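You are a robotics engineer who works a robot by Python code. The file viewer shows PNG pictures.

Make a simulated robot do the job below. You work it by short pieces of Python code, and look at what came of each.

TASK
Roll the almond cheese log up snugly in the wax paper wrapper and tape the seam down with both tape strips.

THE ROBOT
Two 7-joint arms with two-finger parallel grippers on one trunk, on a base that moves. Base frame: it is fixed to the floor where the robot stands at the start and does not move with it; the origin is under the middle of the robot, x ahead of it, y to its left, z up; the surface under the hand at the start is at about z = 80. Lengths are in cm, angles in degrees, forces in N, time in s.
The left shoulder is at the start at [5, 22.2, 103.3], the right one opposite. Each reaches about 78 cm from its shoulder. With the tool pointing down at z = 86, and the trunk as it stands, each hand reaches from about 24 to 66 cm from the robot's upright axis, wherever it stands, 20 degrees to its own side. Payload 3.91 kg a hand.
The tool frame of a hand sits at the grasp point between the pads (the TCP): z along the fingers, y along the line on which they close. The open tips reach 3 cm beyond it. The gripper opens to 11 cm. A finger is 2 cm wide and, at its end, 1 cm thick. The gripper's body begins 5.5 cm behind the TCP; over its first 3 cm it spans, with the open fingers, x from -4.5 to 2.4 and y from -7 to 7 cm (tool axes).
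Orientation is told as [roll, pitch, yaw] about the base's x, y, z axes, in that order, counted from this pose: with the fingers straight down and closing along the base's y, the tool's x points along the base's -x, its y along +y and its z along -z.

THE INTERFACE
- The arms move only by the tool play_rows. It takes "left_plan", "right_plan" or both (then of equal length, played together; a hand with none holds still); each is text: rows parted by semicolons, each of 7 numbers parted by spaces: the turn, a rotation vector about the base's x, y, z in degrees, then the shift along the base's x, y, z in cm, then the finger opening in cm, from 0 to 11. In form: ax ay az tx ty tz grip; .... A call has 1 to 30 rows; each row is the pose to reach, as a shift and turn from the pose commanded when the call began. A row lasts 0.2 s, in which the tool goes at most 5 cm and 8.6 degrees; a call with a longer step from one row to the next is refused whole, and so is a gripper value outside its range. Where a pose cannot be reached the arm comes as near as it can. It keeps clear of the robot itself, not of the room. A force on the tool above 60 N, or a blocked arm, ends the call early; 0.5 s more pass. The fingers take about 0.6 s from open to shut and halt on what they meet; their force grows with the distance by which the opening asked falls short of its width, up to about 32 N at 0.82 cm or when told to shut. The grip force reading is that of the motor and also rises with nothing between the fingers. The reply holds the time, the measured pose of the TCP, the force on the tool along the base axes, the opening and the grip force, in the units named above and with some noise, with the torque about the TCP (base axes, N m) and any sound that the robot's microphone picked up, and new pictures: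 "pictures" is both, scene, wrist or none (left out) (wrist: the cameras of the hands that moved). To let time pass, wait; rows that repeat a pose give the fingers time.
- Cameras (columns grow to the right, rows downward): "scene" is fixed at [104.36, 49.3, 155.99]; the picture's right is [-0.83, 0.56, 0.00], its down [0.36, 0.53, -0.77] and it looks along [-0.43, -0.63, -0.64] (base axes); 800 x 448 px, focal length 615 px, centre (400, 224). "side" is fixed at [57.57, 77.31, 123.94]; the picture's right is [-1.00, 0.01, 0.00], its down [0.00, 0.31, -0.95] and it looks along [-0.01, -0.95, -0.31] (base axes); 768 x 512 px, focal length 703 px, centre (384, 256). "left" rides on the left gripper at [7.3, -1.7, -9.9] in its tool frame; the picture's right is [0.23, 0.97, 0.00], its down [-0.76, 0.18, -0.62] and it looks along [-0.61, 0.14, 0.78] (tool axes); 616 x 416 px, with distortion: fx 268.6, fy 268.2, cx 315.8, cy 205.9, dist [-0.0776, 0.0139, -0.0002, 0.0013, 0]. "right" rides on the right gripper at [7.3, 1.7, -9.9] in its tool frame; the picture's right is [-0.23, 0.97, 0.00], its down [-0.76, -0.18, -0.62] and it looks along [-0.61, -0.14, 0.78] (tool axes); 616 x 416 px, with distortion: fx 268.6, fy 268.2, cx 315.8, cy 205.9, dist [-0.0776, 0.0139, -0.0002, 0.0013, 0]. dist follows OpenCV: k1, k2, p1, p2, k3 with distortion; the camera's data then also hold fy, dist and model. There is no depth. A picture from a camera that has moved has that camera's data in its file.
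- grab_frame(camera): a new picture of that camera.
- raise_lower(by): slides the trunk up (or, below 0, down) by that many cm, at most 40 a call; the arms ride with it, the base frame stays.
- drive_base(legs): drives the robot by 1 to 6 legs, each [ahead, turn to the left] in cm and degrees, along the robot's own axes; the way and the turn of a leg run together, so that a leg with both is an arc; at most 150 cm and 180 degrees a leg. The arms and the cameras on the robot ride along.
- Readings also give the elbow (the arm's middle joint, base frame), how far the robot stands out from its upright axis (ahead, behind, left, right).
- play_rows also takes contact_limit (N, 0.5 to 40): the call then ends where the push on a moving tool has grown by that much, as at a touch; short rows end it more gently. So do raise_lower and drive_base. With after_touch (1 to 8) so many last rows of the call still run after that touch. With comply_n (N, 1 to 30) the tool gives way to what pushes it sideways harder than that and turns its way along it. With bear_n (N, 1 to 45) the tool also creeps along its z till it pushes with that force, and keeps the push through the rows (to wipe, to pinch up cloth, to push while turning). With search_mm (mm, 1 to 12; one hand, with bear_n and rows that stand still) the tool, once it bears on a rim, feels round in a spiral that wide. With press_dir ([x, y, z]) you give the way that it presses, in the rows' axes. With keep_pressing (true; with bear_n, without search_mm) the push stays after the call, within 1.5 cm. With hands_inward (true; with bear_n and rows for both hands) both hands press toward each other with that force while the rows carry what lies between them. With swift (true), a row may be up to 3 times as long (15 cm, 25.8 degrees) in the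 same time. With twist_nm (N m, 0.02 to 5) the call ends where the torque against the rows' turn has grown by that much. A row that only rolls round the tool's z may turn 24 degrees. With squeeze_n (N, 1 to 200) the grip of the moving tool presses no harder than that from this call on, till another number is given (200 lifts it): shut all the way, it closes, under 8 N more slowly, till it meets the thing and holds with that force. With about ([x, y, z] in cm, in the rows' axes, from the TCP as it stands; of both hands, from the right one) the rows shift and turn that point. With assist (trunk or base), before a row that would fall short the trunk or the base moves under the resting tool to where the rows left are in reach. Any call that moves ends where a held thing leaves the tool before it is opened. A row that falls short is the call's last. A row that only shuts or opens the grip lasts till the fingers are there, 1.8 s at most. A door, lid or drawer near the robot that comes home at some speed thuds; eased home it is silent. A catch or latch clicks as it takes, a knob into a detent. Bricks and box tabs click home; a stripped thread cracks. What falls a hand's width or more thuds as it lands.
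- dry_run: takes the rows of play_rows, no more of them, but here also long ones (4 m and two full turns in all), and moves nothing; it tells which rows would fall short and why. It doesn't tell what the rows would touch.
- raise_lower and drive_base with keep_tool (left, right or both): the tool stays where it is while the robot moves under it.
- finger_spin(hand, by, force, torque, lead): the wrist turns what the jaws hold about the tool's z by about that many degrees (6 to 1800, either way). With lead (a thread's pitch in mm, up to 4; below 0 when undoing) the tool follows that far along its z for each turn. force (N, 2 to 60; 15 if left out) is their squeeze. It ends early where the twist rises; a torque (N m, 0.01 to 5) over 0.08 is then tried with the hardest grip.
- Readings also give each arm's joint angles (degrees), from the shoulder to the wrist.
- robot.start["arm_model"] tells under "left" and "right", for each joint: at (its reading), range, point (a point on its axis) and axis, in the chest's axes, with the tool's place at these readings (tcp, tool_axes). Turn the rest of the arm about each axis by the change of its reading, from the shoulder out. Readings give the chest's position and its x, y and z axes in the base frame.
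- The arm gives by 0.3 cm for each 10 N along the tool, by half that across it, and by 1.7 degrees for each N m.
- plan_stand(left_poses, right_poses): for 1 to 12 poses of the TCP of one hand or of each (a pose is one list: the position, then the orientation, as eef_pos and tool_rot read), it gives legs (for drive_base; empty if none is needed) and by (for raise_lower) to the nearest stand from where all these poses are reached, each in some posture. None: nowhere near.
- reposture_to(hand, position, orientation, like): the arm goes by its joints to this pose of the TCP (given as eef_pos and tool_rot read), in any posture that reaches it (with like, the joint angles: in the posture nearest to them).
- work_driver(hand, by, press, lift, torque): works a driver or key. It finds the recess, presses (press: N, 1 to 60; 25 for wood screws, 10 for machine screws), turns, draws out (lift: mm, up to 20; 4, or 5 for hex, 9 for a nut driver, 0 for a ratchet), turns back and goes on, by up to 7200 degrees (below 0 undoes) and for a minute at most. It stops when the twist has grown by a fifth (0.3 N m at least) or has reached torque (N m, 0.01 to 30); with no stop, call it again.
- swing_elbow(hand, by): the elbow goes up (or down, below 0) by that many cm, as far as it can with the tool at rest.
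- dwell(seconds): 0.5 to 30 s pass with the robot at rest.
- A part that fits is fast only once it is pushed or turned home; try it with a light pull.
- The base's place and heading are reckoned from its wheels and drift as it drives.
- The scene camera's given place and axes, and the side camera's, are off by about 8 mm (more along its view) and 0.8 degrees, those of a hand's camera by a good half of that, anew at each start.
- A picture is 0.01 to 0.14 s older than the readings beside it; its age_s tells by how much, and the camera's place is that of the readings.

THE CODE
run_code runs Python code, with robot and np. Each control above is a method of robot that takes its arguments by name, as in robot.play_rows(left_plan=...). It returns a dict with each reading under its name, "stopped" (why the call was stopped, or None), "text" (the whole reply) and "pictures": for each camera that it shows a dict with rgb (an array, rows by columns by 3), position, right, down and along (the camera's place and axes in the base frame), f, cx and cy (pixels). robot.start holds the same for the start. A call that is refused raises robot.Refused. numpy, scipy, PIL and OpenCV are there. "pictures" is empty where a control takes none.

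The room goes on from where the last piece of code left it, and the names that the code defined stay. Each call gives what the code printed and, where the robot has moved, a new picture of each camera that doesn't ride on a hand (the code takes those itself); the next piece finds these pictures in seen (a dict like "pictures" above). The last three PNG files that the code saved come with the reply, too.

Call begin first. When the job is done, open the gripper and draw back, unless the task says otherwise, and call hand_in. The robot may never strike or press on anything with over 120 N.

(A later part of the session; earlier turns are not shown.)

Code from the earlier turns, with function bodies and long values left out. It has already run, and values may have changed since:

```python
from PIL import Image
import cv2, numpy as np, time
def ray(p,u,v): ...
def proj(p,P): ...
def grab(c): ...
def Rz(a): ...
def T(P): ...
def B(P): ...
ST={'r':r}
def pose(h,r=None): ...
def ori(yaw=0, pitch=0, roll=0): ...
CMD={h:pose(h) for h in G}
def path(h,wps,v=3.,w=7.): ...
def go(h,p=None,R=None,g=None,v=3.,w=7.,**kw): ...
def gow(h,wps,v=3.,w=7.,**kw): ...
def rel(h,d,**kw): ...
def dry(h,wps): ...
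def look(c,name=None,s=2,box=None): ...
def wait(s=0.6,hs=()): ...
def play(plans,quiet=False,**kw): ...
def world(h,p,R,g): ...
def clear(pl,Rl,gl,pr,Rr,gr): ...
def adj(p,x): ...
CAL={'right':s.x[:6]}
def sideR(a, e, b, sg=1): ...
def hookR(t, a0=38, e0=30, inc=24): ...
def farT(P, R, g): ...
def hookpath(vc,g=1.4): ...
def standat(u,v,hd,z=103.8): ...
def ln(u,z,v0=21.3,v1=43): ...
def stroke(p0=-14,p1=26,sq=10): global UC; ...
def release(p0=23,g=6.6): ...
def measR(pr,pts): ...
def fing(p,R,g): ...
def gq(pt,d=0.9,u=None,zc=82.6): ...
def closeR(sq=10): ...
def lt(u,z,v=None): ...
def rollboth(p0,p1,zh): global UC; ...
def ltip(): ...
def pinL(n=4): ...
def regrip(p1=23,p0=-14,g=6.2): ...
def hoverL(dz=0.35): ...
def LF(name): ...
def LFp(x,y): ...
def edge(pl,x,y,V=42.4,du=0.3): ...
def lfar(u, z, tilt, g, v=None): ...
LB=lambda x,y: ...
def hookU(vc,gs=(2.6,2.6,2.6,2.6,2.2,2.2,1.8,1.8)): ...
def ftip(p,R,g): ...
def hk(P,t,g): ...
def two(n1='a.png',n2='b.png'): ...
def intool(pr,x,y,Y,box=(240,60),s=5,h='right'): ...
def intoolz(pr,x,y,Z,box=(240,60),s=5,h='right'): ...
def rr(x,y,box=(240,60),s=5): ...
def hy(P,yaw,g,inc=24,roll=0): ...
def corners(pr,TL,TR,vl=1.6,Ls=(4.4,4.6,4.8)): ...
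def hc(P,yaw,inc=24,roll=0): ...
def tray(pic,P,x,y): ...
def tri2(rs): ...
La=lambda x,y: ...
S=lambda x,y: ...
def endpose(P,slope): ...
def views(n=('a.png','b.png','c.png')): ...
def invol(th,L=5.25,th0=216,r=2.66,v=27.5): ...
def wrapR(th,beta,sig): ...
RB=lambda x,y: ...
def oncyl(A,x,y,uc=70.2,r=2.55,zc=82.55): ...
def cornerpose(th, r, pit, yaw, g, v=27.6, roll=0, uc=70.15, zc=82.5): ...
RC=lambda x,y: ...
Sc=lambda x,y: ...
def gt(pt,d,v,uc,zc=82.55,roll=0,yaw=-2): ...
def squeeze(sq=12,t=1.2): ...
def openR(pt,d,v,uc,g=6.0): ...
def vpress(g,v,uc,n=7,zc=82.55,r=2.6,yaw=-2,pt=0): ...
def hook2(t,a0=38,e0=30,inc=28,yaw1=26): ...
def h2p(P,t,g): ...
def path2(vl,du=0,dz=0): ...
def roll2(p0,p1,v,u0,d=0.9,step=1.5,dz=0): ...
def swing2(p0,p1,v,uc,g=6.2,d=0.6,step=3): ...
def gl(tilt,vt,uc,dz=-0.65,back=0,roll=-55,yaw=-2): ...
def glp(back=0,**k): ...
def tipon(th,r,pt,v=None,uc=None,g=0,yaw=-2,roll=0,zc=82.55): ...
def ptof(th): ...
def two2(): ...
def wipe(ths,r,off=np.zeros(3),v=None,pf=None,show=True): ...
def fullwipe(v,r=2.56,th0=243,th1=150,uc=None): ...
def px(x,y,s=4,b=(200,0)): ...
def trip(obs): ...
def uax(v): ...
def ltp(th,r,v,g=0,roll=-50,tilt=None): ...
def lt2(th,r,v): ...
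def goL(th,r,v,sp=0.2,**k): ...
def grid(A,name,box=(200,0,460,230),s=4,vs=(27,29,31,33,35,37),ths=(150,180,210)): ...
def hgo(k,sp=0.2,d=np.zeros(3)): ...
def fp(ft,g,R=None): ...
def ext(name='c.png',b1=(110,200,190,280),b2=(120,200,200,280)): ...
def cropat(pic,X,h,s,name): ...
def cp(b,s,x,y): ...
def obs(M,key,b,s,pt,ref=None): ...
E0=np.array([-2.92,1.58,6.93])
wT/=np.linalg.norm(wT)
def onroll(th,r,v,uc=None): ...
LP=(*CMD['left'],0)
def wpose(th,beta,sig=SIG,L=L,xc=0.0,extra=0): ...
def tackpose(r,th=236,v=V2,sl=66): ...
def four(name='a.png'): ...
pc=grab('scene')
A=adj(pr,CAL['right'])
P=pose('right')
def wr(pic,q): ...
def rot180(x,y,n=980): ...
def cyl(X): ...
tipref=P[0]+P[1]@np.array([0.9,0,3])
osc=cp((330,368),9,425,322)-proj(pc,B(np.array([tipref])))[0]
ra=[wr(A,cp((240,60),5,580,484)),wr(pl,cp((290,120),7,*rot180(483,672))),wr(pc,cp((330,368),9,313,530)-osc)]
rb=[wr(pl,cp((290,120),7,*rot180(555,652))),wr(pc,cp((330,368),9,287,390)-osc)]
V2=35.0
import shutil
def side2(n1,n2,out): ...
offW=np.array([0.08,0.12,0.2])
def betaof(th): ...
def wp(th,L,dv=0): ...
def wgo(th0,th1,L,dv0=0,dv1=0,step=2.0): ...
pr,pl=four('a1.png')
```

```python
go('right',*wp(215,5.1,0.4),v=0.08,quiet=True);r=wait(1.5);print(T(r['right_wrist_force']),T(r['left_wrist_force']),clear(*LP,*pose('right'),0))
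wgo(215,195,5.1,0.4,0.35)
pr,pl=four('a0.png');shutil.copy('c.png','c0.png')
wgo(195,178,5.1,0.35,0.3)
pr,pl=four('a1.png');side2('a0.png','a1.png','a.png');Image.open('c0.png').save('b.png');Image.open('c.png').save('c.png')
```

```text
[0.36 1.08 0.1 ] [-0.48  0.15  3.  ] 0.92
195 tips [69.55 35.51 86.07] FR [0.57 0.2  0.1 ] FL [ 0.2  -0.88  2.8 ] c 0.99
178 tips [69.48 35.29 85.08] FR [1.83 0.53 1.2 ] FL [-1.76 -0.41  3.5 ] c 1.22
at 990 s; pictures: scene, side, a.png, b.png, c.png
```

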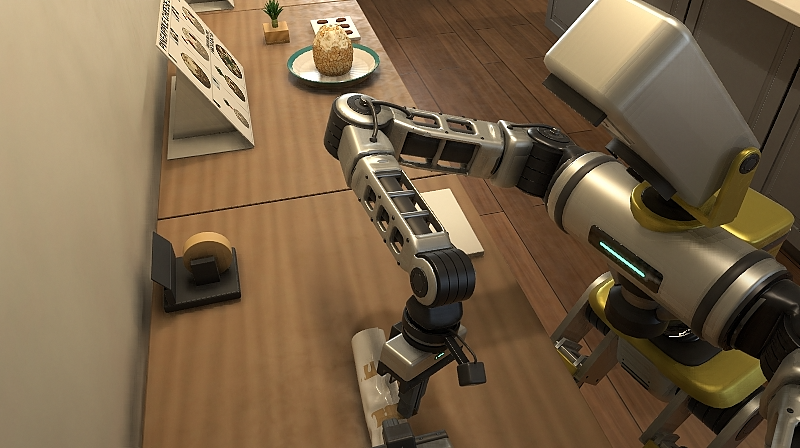

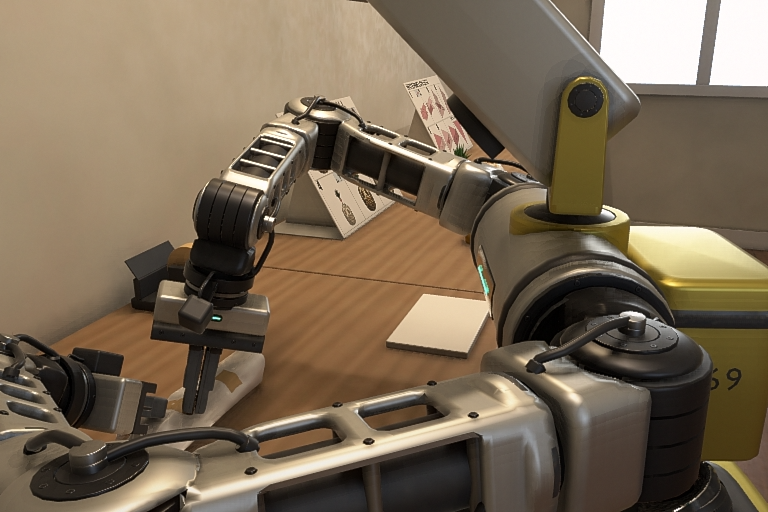

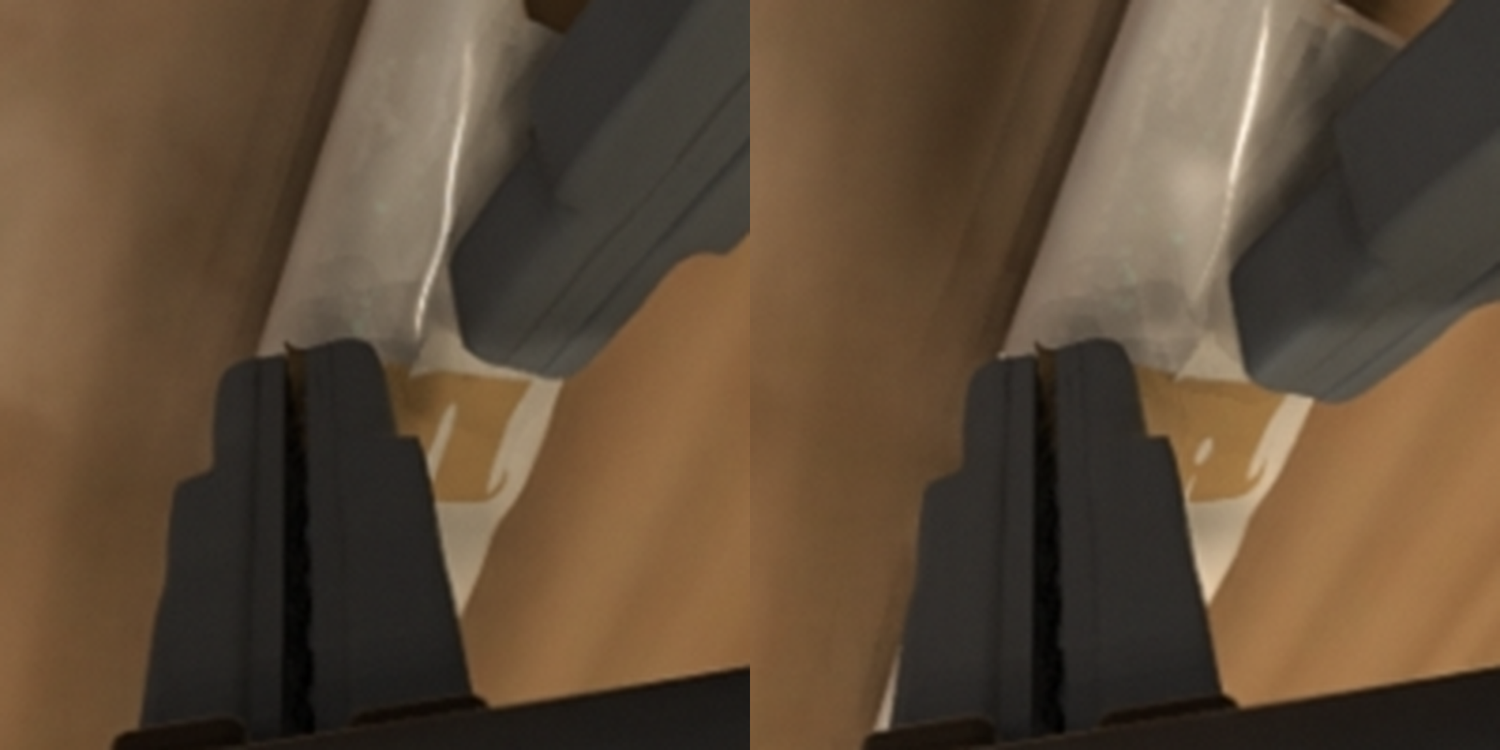

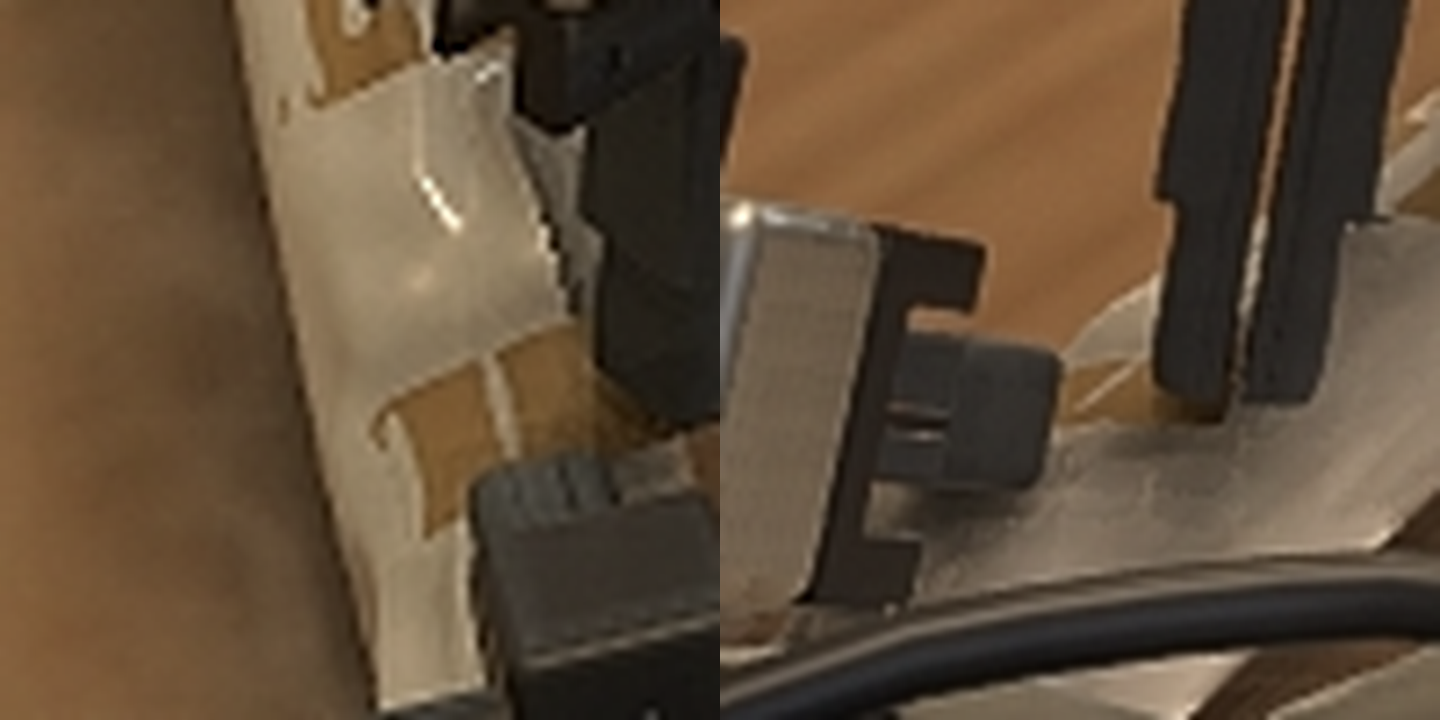

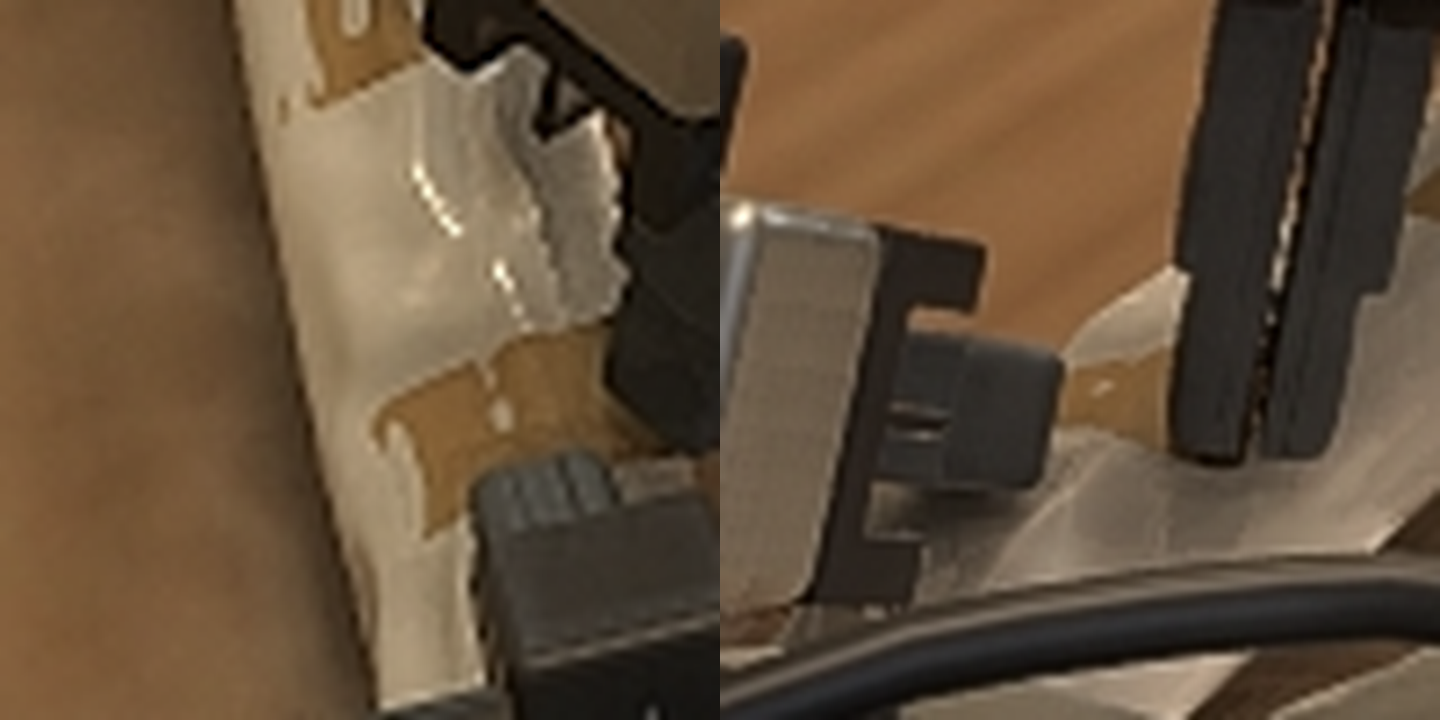

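```python
def radmin():
    Fp,Bd=world('right',*pose('right'),ST['r']['right_finger_gap']);d=np.hypot(Fp[:,0]-uax(Fp[:,1]),Fp[:,2]-82.55);k=d.argmin();return cyl(Fp[k].round(2))
print(radmin())
wgo(178,168,5.1,0.3,0.3);print(radmin())
pr,pl=four('a0.png');shutil.copy('c.png','c0.png')
wgo(168,160,5.15,0.3,0.3);print(radmin())
pr,pl=four('a1.png');side2('a0.png','a1.png','a.png');Image.open('c0.png').save('b.png');Image.open('c.png').save('c.png')
```

```text
(array([70.89, 34.97, 85.37]), 'r', np.float64(3.01), 'th', 159)
168 tips [69.53 35.44 84.77] FR [0.76 0.26 0.2 ] FL [-0.55 -1.46  2.6 ] c 1.55
(array([70.91, 35.13, 85.15]), 'r', np.float64(2.8), 'th', 158)
160 tips [69.67 35.36 84.5 ] FR [1.99 0.06 0.4 ] FL [ 0.03 -0.09  3.3 ] c 1.62
(array([71.03, 35.07, 84.95]), 'r', np.float64(2.57), 'th', 159)
at 995 s; pictures: scene, side, a.png, b.png, c.png
```

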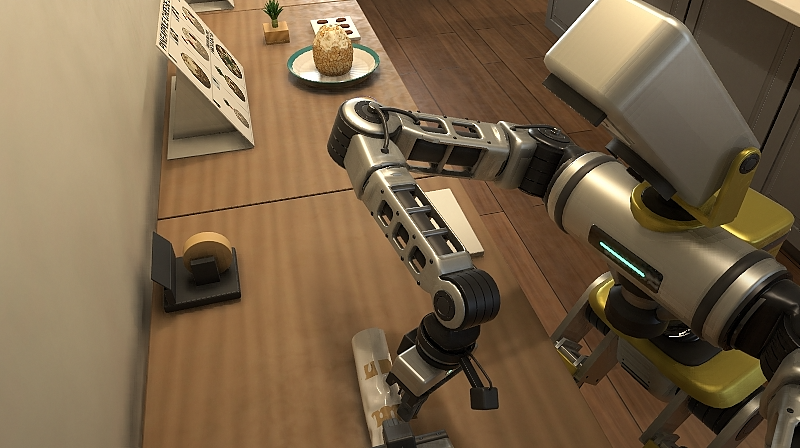

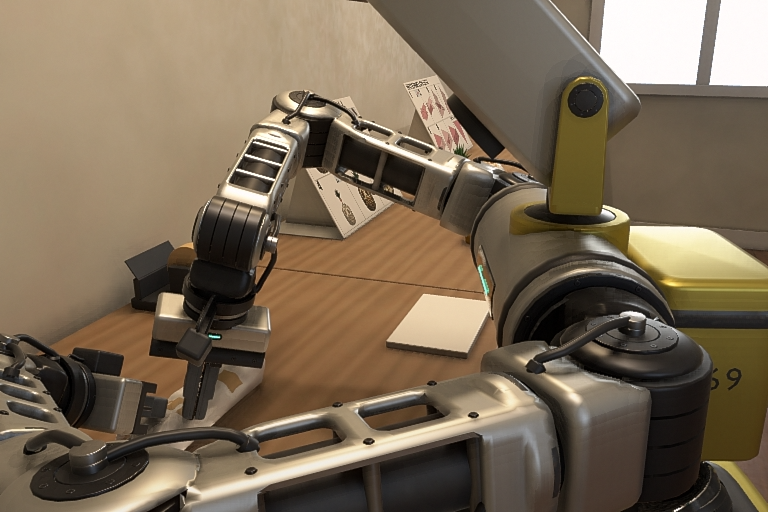

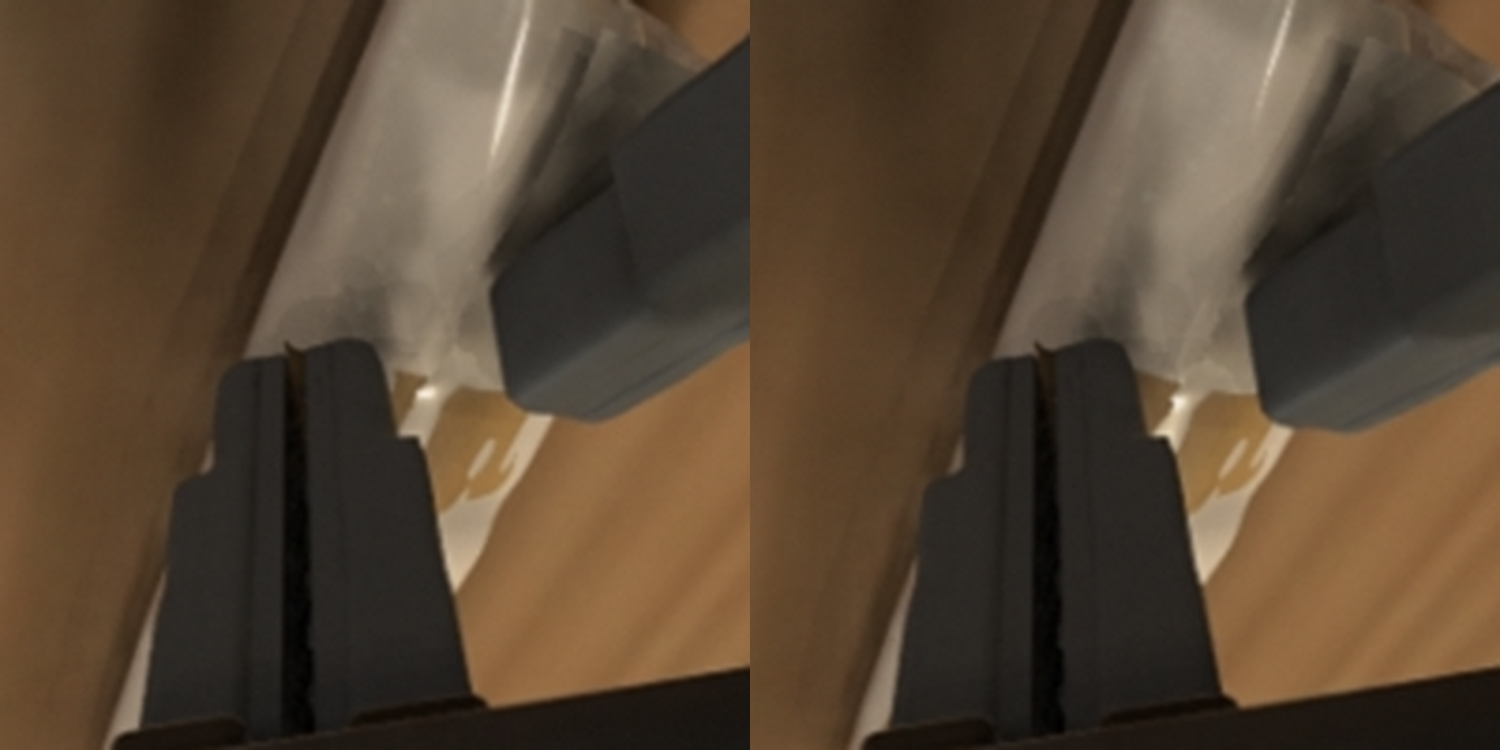

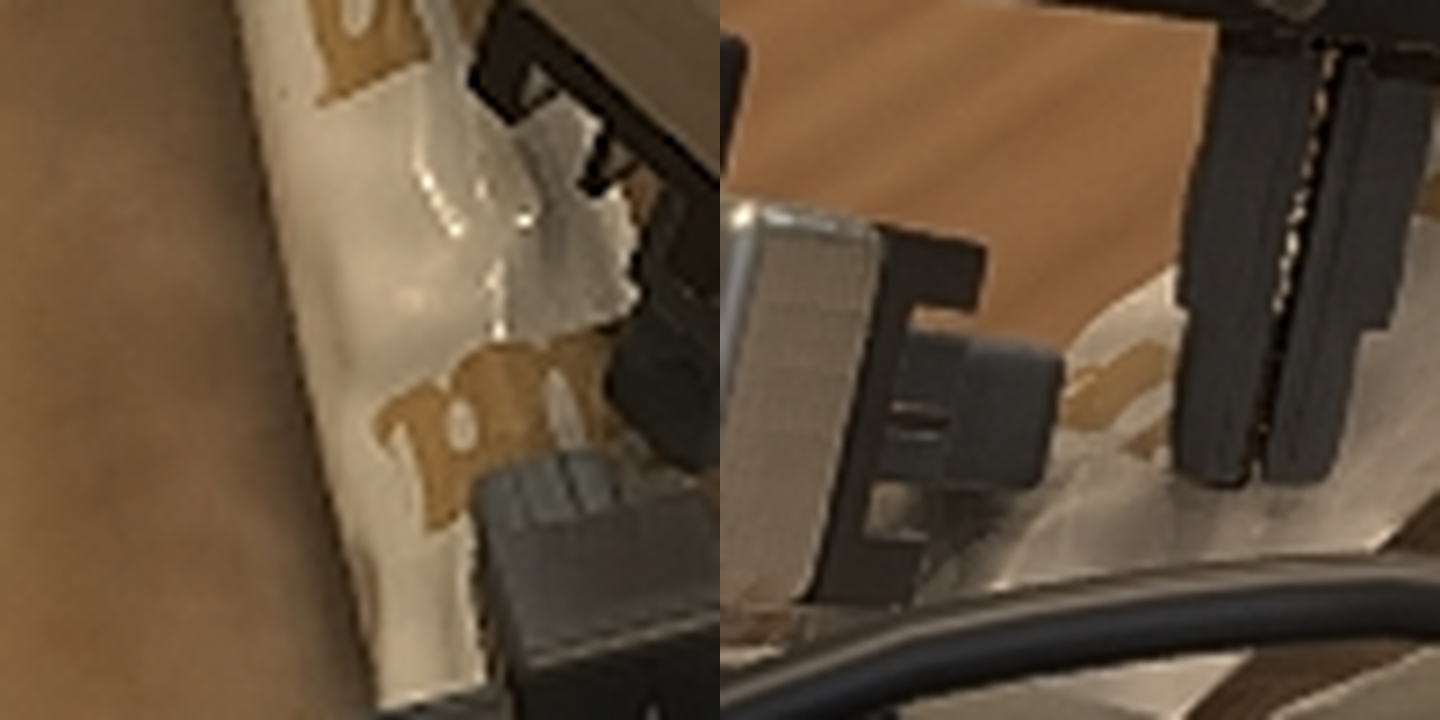

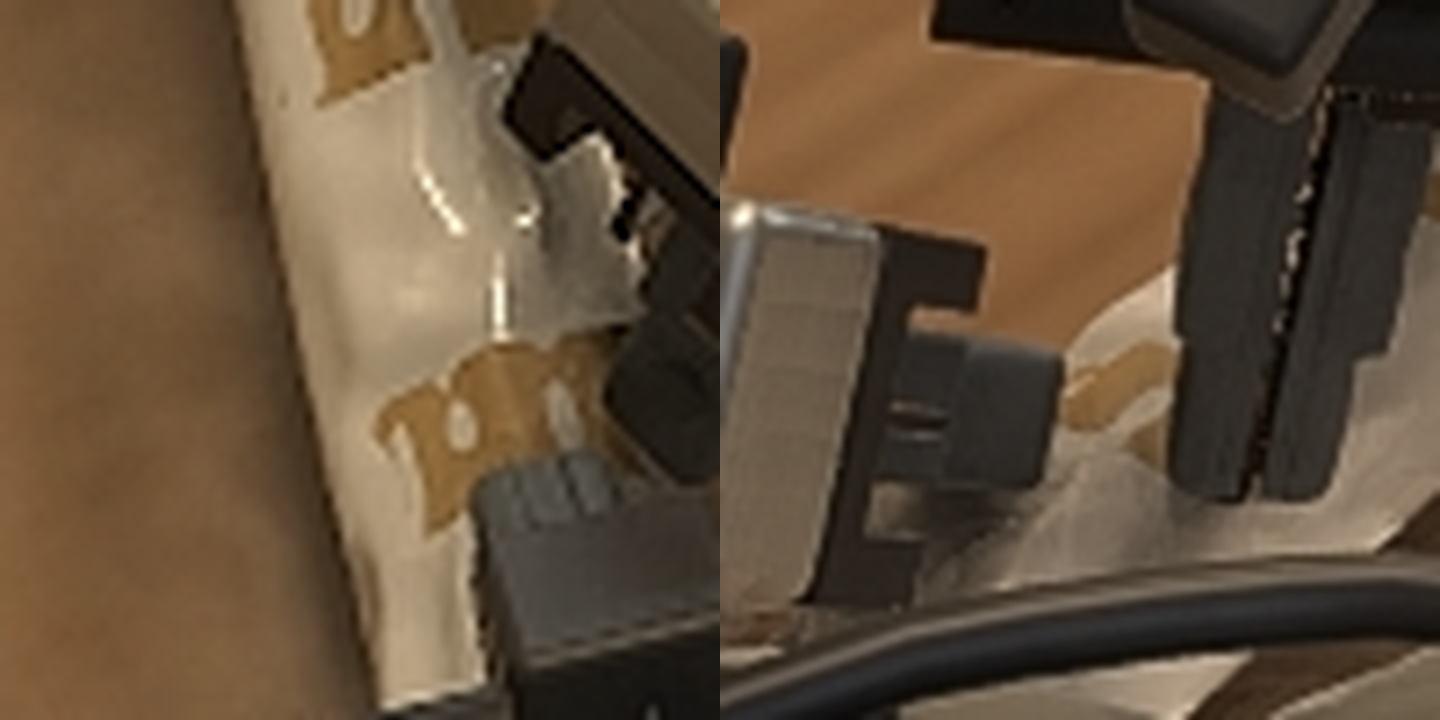

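```python
wgo(160,152,5.2,0.3,0.3,step=1.5);print(radmin())
p,R=CMD['right']
rows=[(p-(g-0.15)/2*R[:,1],R,g) for g in (0.6,0.6,1.0,1.0,1.4,1.8,1.8)]
play({'right':rows},squeeze_n=12,quiet=True);r=wait(1.0,['right','left']);print(radmin())
pr,pl=four()
```

```text
152 tips [69.62 35.37 84.38] FR [2.39 0.73 2.6 ] FL [-1.51 -0.53  2.8 ] c 1.66
(array([70.73, 35.49, 84.78]), 'r', np.float64(2.55), 'th', 151)
right p [67.71 35.23 86.89] z [ 0.35 -0.1  -0.93] y [0.83 0.51 0.25] F [-0.15 -0.48 -0.8 ] gap 1.82 gf 0.1 err [-0.19 -0.05 -0.18] q [ 111   16 -106  113  -92   86   -8]
left p [72.44 39.89 87.42] z [-0.06 -0.84 -0.53] y [ 1.   -0.03 -0.05] F [-0.38 -0.13  3.1 ] gap 0.01 gf 0.1 err [ 0.04 -0.02  0.02] q [ 89  29 -97  82 -33  58 105]
(array([70.77, 35.04, 84.83]), 'r', np.float64(2.57), 'th', 153)
at 1000 s; pictures: scene, side, a.png, b.png, c.png
```

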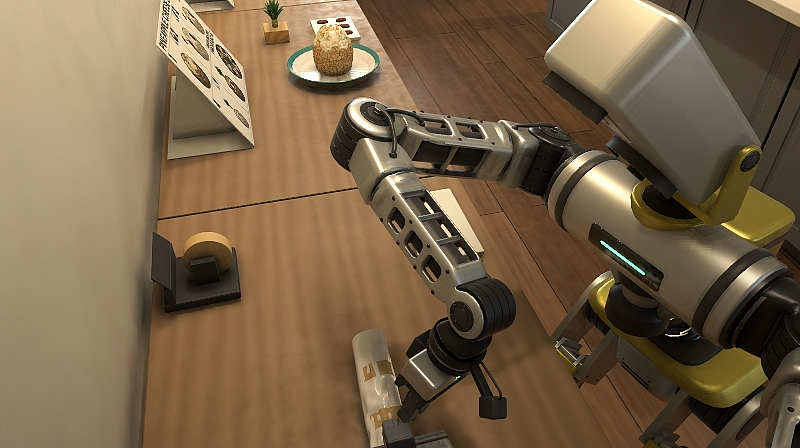

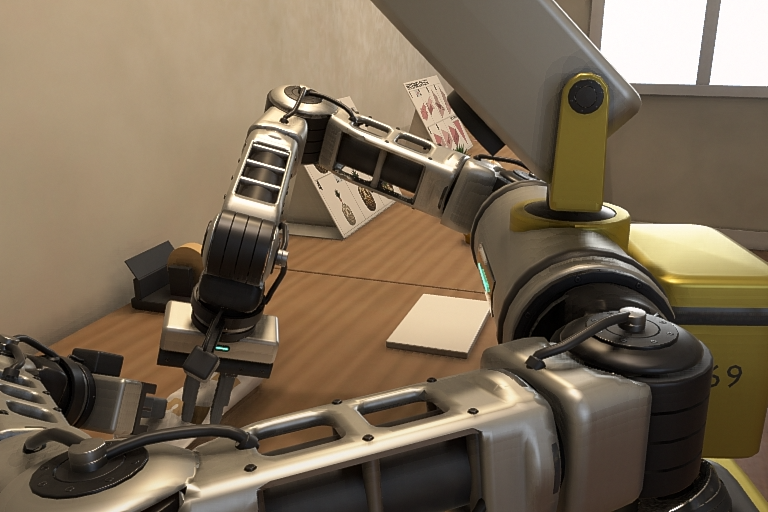

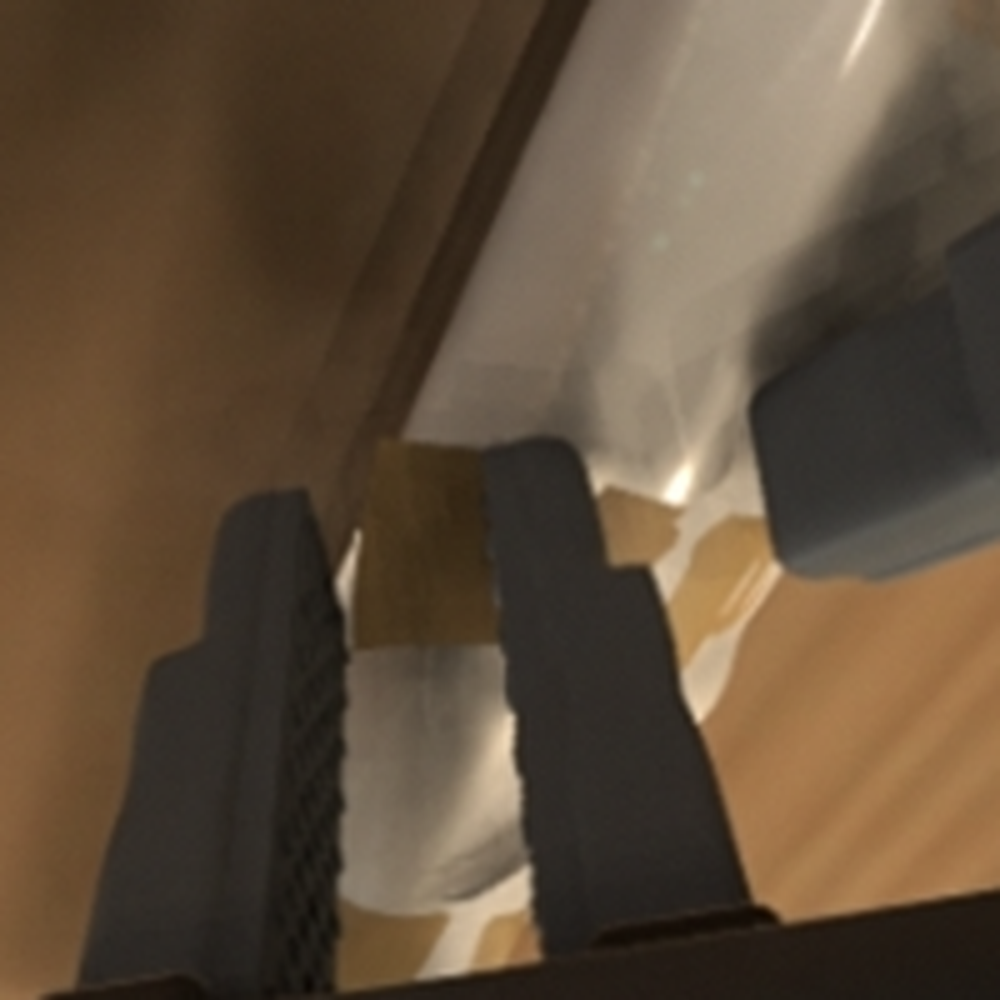

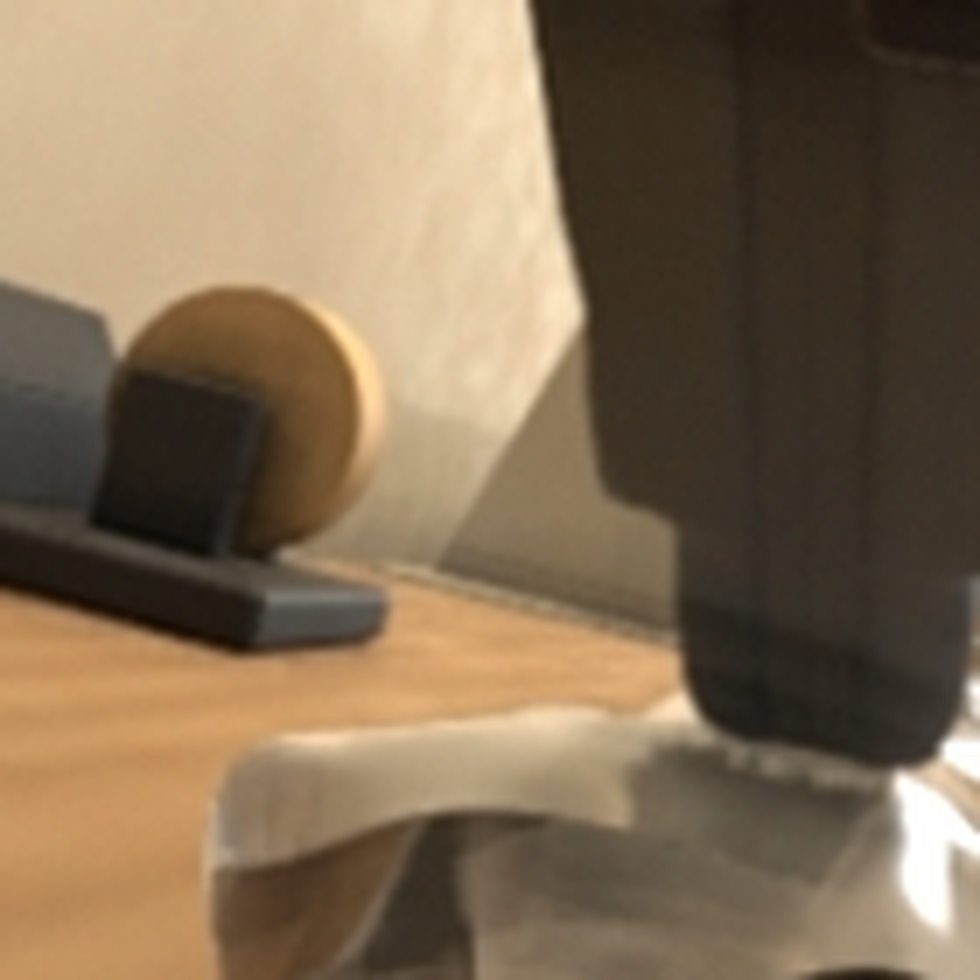

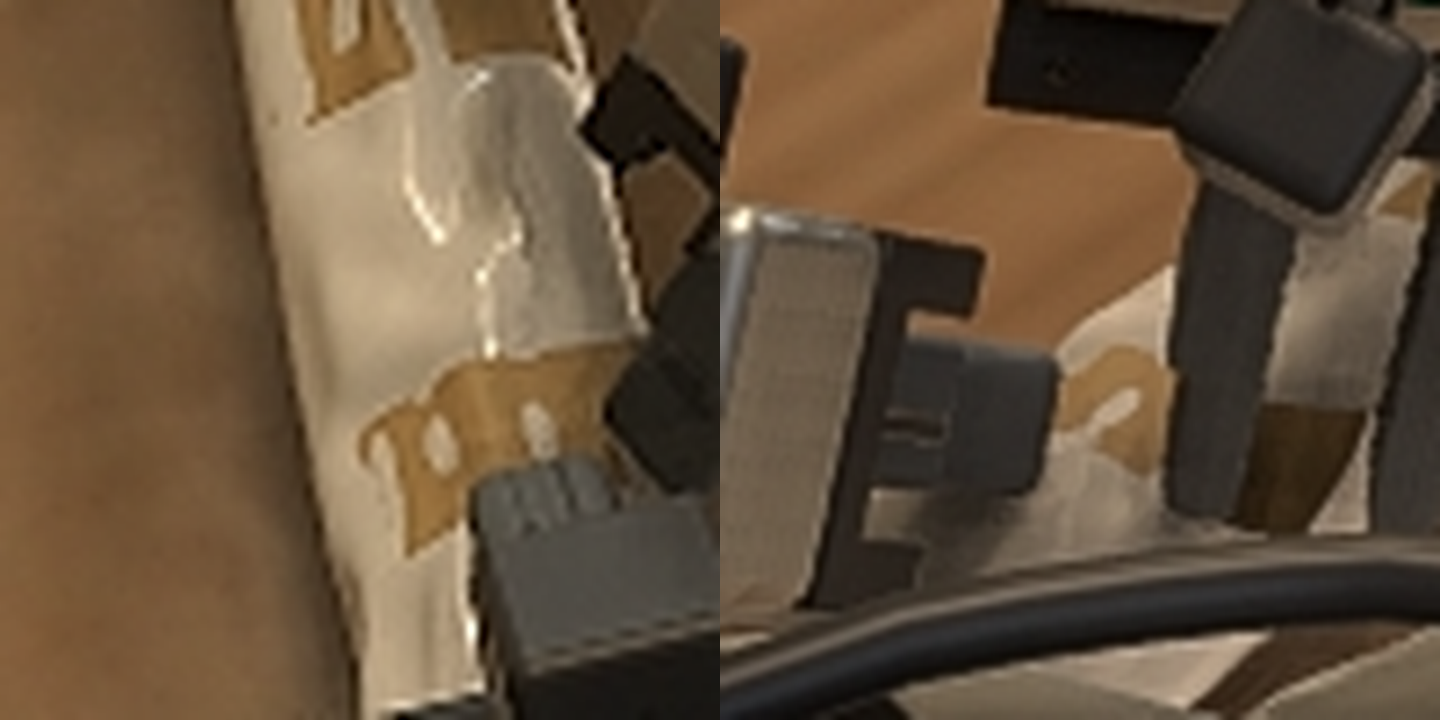

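```python
def cpo(th,r,pit,yaw,g,v=35.3,roll=0):
    p,R,g=cornerpose(th,r,pit,yaw,g,v,roll,uax(v)+0.1,82.55);return p+np.array([0.1,0.05,0.18]),R,g
W=[cpo(140,2.7,18,22,2.6,roll=-6),cpo(128,2.62,20,10,3.0),cpo(116,2.58,20,0,3.0),cpo(104,2.55,19,0,3.0),cpo(92,2.55,17,0,3.0),cpo(82,2.55,15,0,3.0)]
rows=path('right',W,0.12,2)
def rm(p,R,g):
    Fp,Bd=world('right',p,R,g);return round(np.hypot(Fp[:,0]-uax(Fp[:,1]),Fp[:,2]-82.55).min(),2),round(Fp[:,2].min(),2)
print([rm(*w) for w in rows[::4]],min(clear(*LP,*w) for w in rows[::2]))
dry('right',[w[:2] for w in W])
if min(clear(*LP,*w) for w in rows[::2])>0.7:
  for k in range(3):
    gow('right',[W[k]],v=0.12,w=2,quiet=True);r=wait(0.6);print(k,radmin(),T(r['right_wrist_force']),T(r['left_wrist_force']))
  pr,pl=four()
```

```text
[(np.float64(2.65), np.float64(83.49)), (np.float64(2.64), np.float64(83.36)), (np.float64(2.6), np.float64(83.19)), (np.float64(2.5), np.float64(82.87)), (np.float64(2.45), np.float64(82.56)), (np.float64(2.46), np.float64(82.29)), (np.float64(2.44), np.float64(81.93)), (np.float64(2.37), np.float64(81.54)), (np.float64(2.33), np.float64(81.17))] 0.63
every row is in reach
at 1000 s; pictures: scene, side
```

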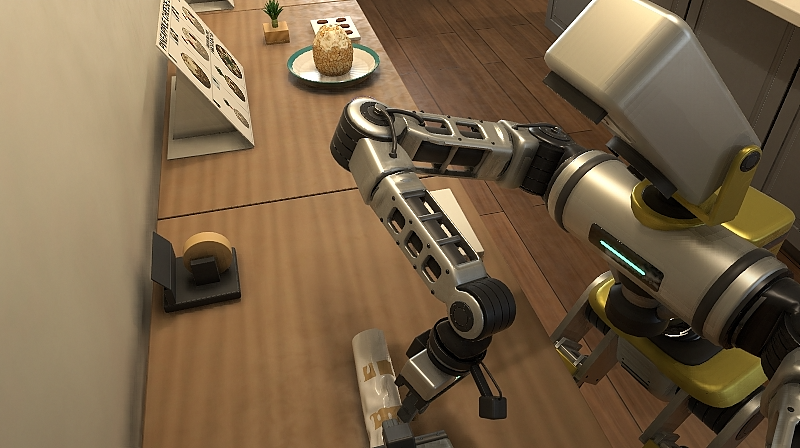

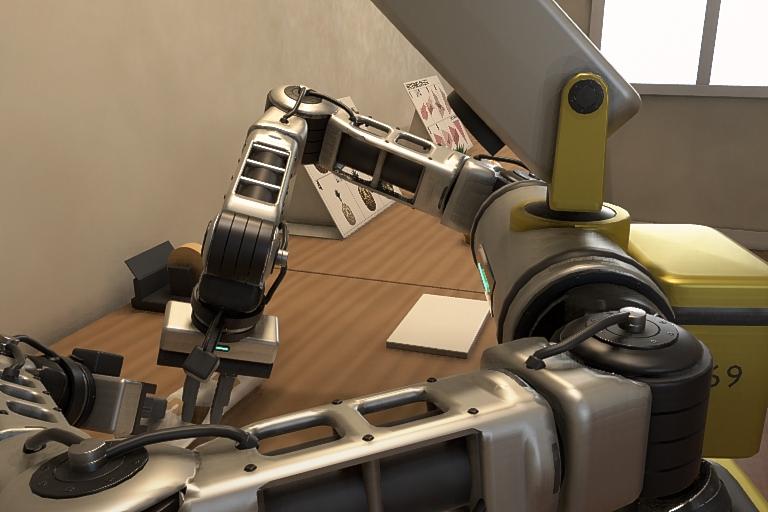

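```python
print([clear(*LP,*w) for w in W])
for yaw,roll,v in [(0,0,35.1),(8,0,35.1),(0,6,35.1),(8,5,35.1)]:
    print(yaw,roll,[clear(*LP,*cpo(th,2.6,pt,yaw,3,v,roll)) for th,pt in [(116,20),(104,19),(92,17),(82,15),(82,20)]])
```

```text
[np.float64(1.8), np.float64(2.04), np.float64(1.72), np.float64(1.39), np.float64(0.91), np.float64(0.5)]
0 0 [np.float64(1.82), np.float64(1.5), np.float64(1.05), np.float64(0.58), np.float64(1.08)]
8 0 [np.float64(2.25), np.float64(2.39), np.float64(2.02), np.float64(1.47), np.float64(2.14)]
0 6 [np.float64(2.26), np.float64(2.38), np.float64(2.33), np.float64(1.88), np.float64(2.23)]
8 5 [np.float64(2.36), np.float64(2.48), np.float64(2.56), np.float64(2.43), np.float64(2.8)]
at 1000 s; pictures: none, as the robot has not moved
```

```python
W=[cpo(140,2.7,18,22,2.6,35.2,-5),cpo(128,2.62,20,10,3.0,35.2,1),cpo(116,2.6,20,3,3.0,35.2,3),cpo(104,2.6,20,2,3.0,35.2,4),cpo(92,2.62,20,2,3.0,35.2,4),cpo(82,2.65,20,2,3.0,35.2,4)]
rows=path('right',W,0.12,2);c=min(clear(*LP,*w) for w in rows[::2]);print(c,rm(*W[-1]));assert c>1
dry('right',[w[:2] for w in W])
for k in range(3):
    gow('right',[W[k]],v=0.12,w=2,quiet=True);r=wait(0.6);print(k,radmin(),T(r['right_wrist_force']),T(r['left_wrist_force']))
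pr,pl=four()
```

```text
1.63 (np.float64(2.38), np.float64(80.59))
every row is in reach
0 (array([70.64, 34.19, 84.64]), 'r', np.float64(2.45), 'th', 148) [-0.25 -0.19  0.2 ] [ 0.51 -0.56  3.1 ]
1 (array([70.01, 34.22, 84.12]), 'r', np.float64(2.47), 'th', 129) [ 0.86 -0.65 -0.1 ] [-0.54  0.02  2.  ]
2 (array([69.68, 34.07, 83.5 ]), 'r', np.float64(2.43), 'th', 113) [-0.67  0.08  1.  ] [-0.09 -0.03  3.3 ]
at 1007 s; pictures: scene, side, a.png, b.png, c.png
```

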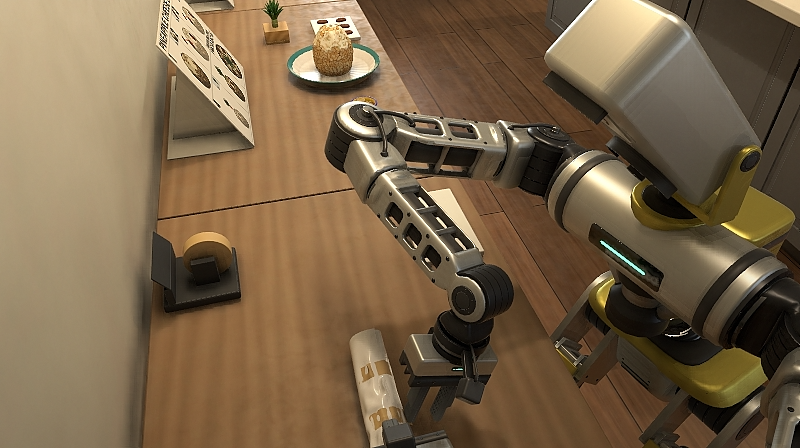

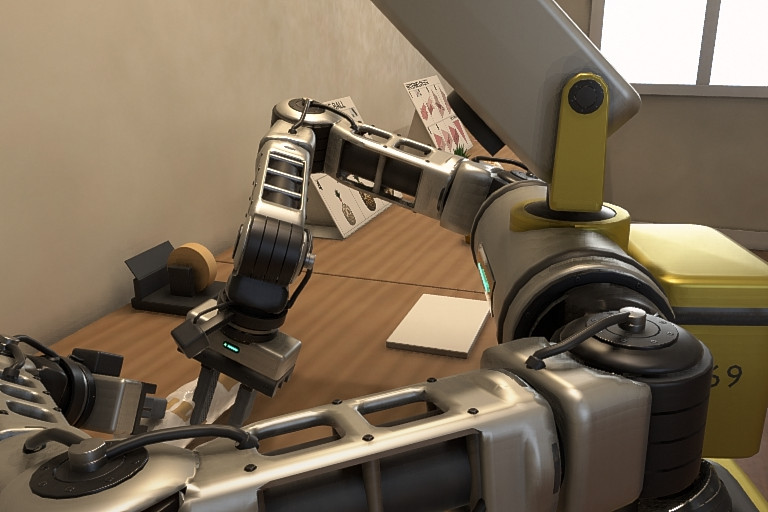

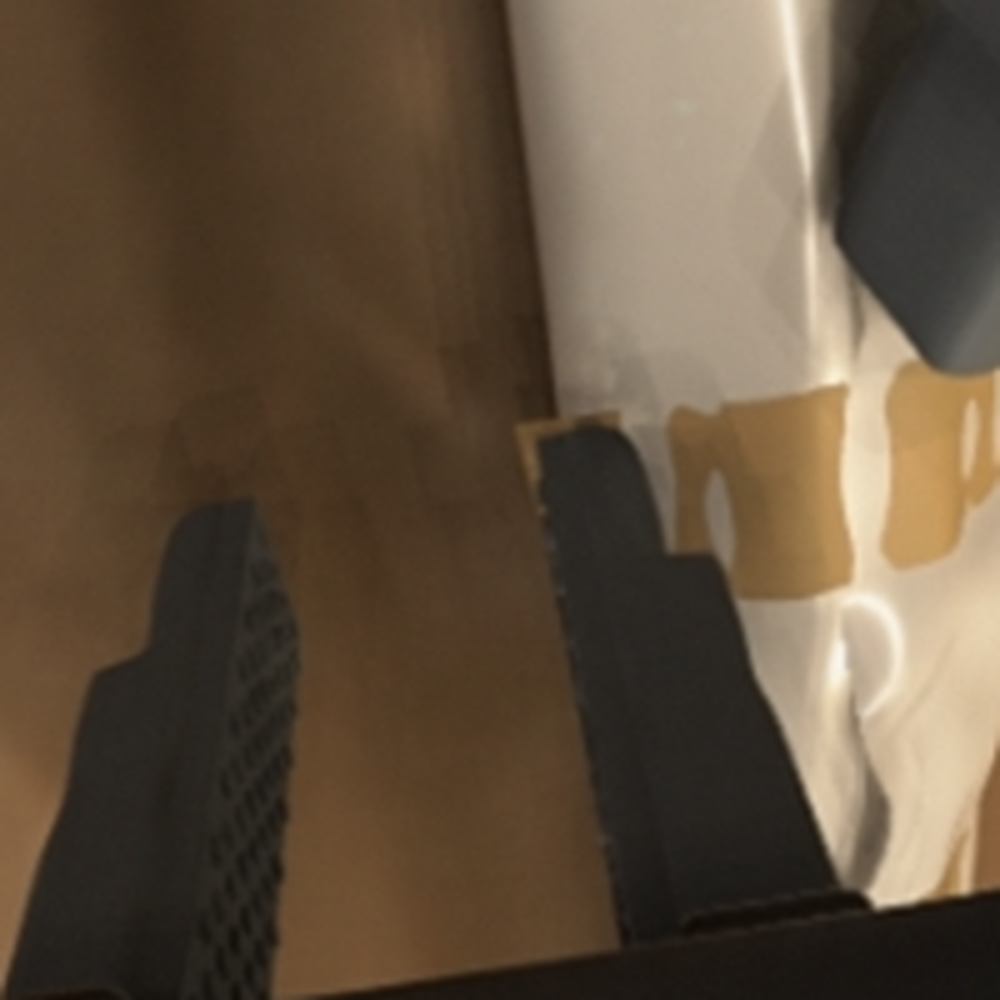

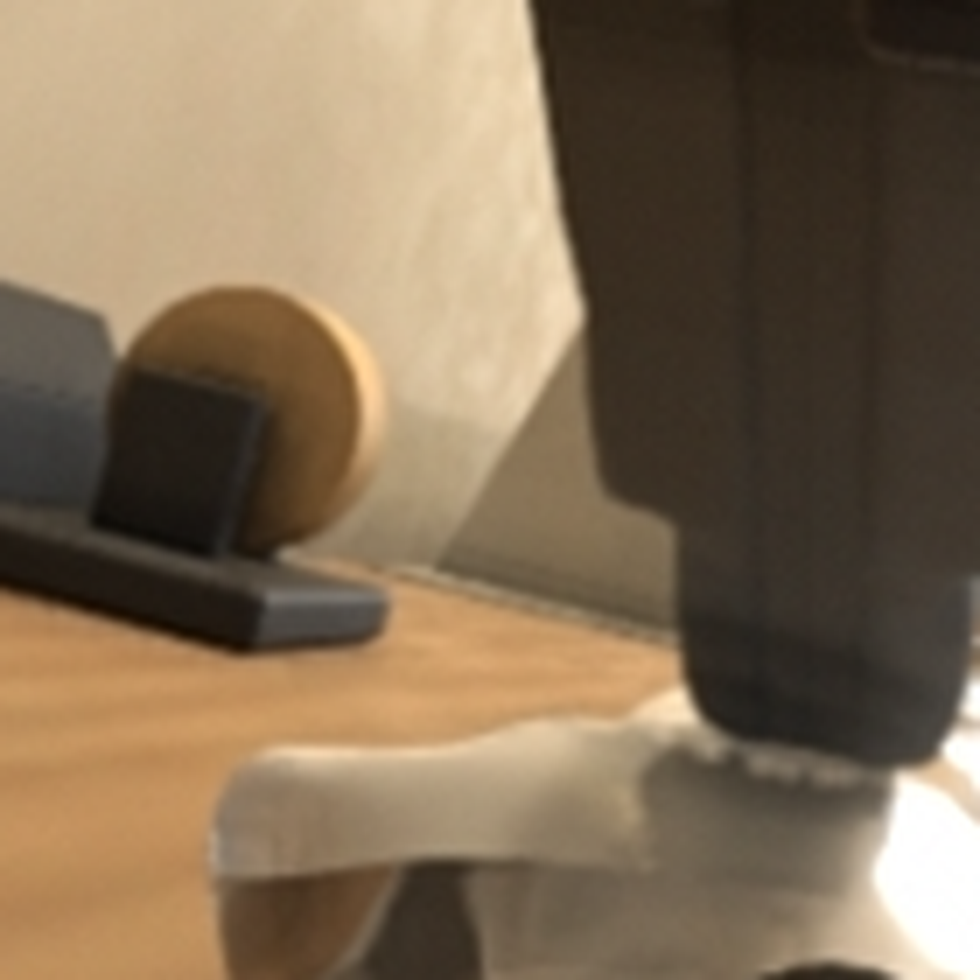

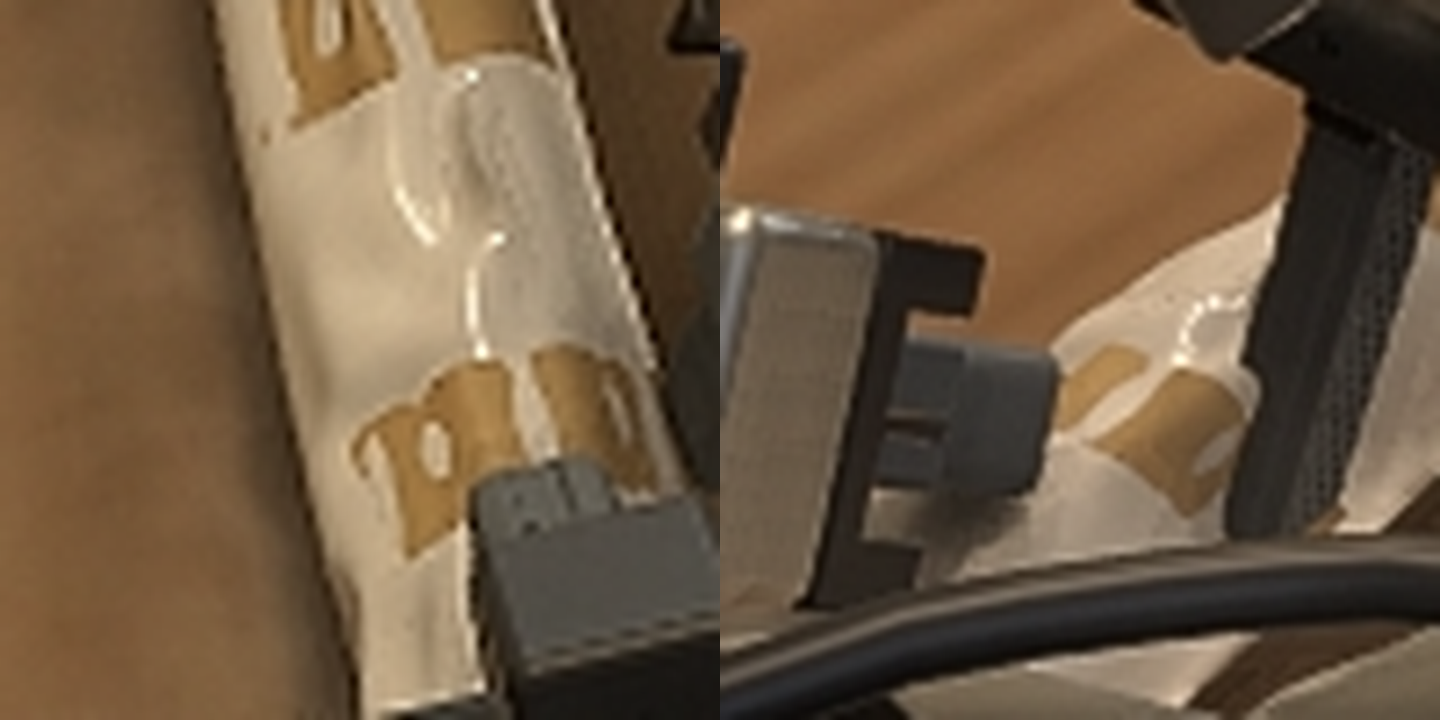

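```python
for k in range(3,6):
    gow('right',[W[k]],v=0.12,w=2,quiet=True);r=wait(0.6);print(k,radmin(),T(r['right_wrist_force']),T(r['left_wrist_force']))
pr=look('right','a0.png',5,(240,60,440,260))
rel('right',[-1.2,0,0.2],v=0.2,quiet=True)
w=(np.array([65.5,32,89.]),Rz(-2)@ori(-90,-22,10),3.0);print(min(clear(*LP,*x) for x in path('right',[w],1,3)))
go('right',*w,v=0.7,quiet=True);wait(0.5)
pr,pl=four('a1.png');side2('a0.png','a1.png','a.png');Image.open('b.png').save('b.png');Image.open('c.png').save('c.png')
```

```text
3 (array([69.52, 34.21, 83.  ]), 'r', np.float64(2.44), 'th', 101) [-0.38 -0.13 -0.9 ] [-0.3   0.85  2.8 ]
4 (array([69.51, 34.21, 82.5 ]), 'r', np.float64(2.41), 'th', 89) [-0.63 -0.33 -0.1 ] [-0.25 -0.19  3.6 ]
5 (array([69.46, 34.17, 81.97]), 'r', np.float64(2.53), 'th', 77) [-0.16  0.16  0.4 ] [-0.13  0.38  2.5 ]
3.69
at 1017 s; pictures: scene, side, a.png, b.png, c.png
```

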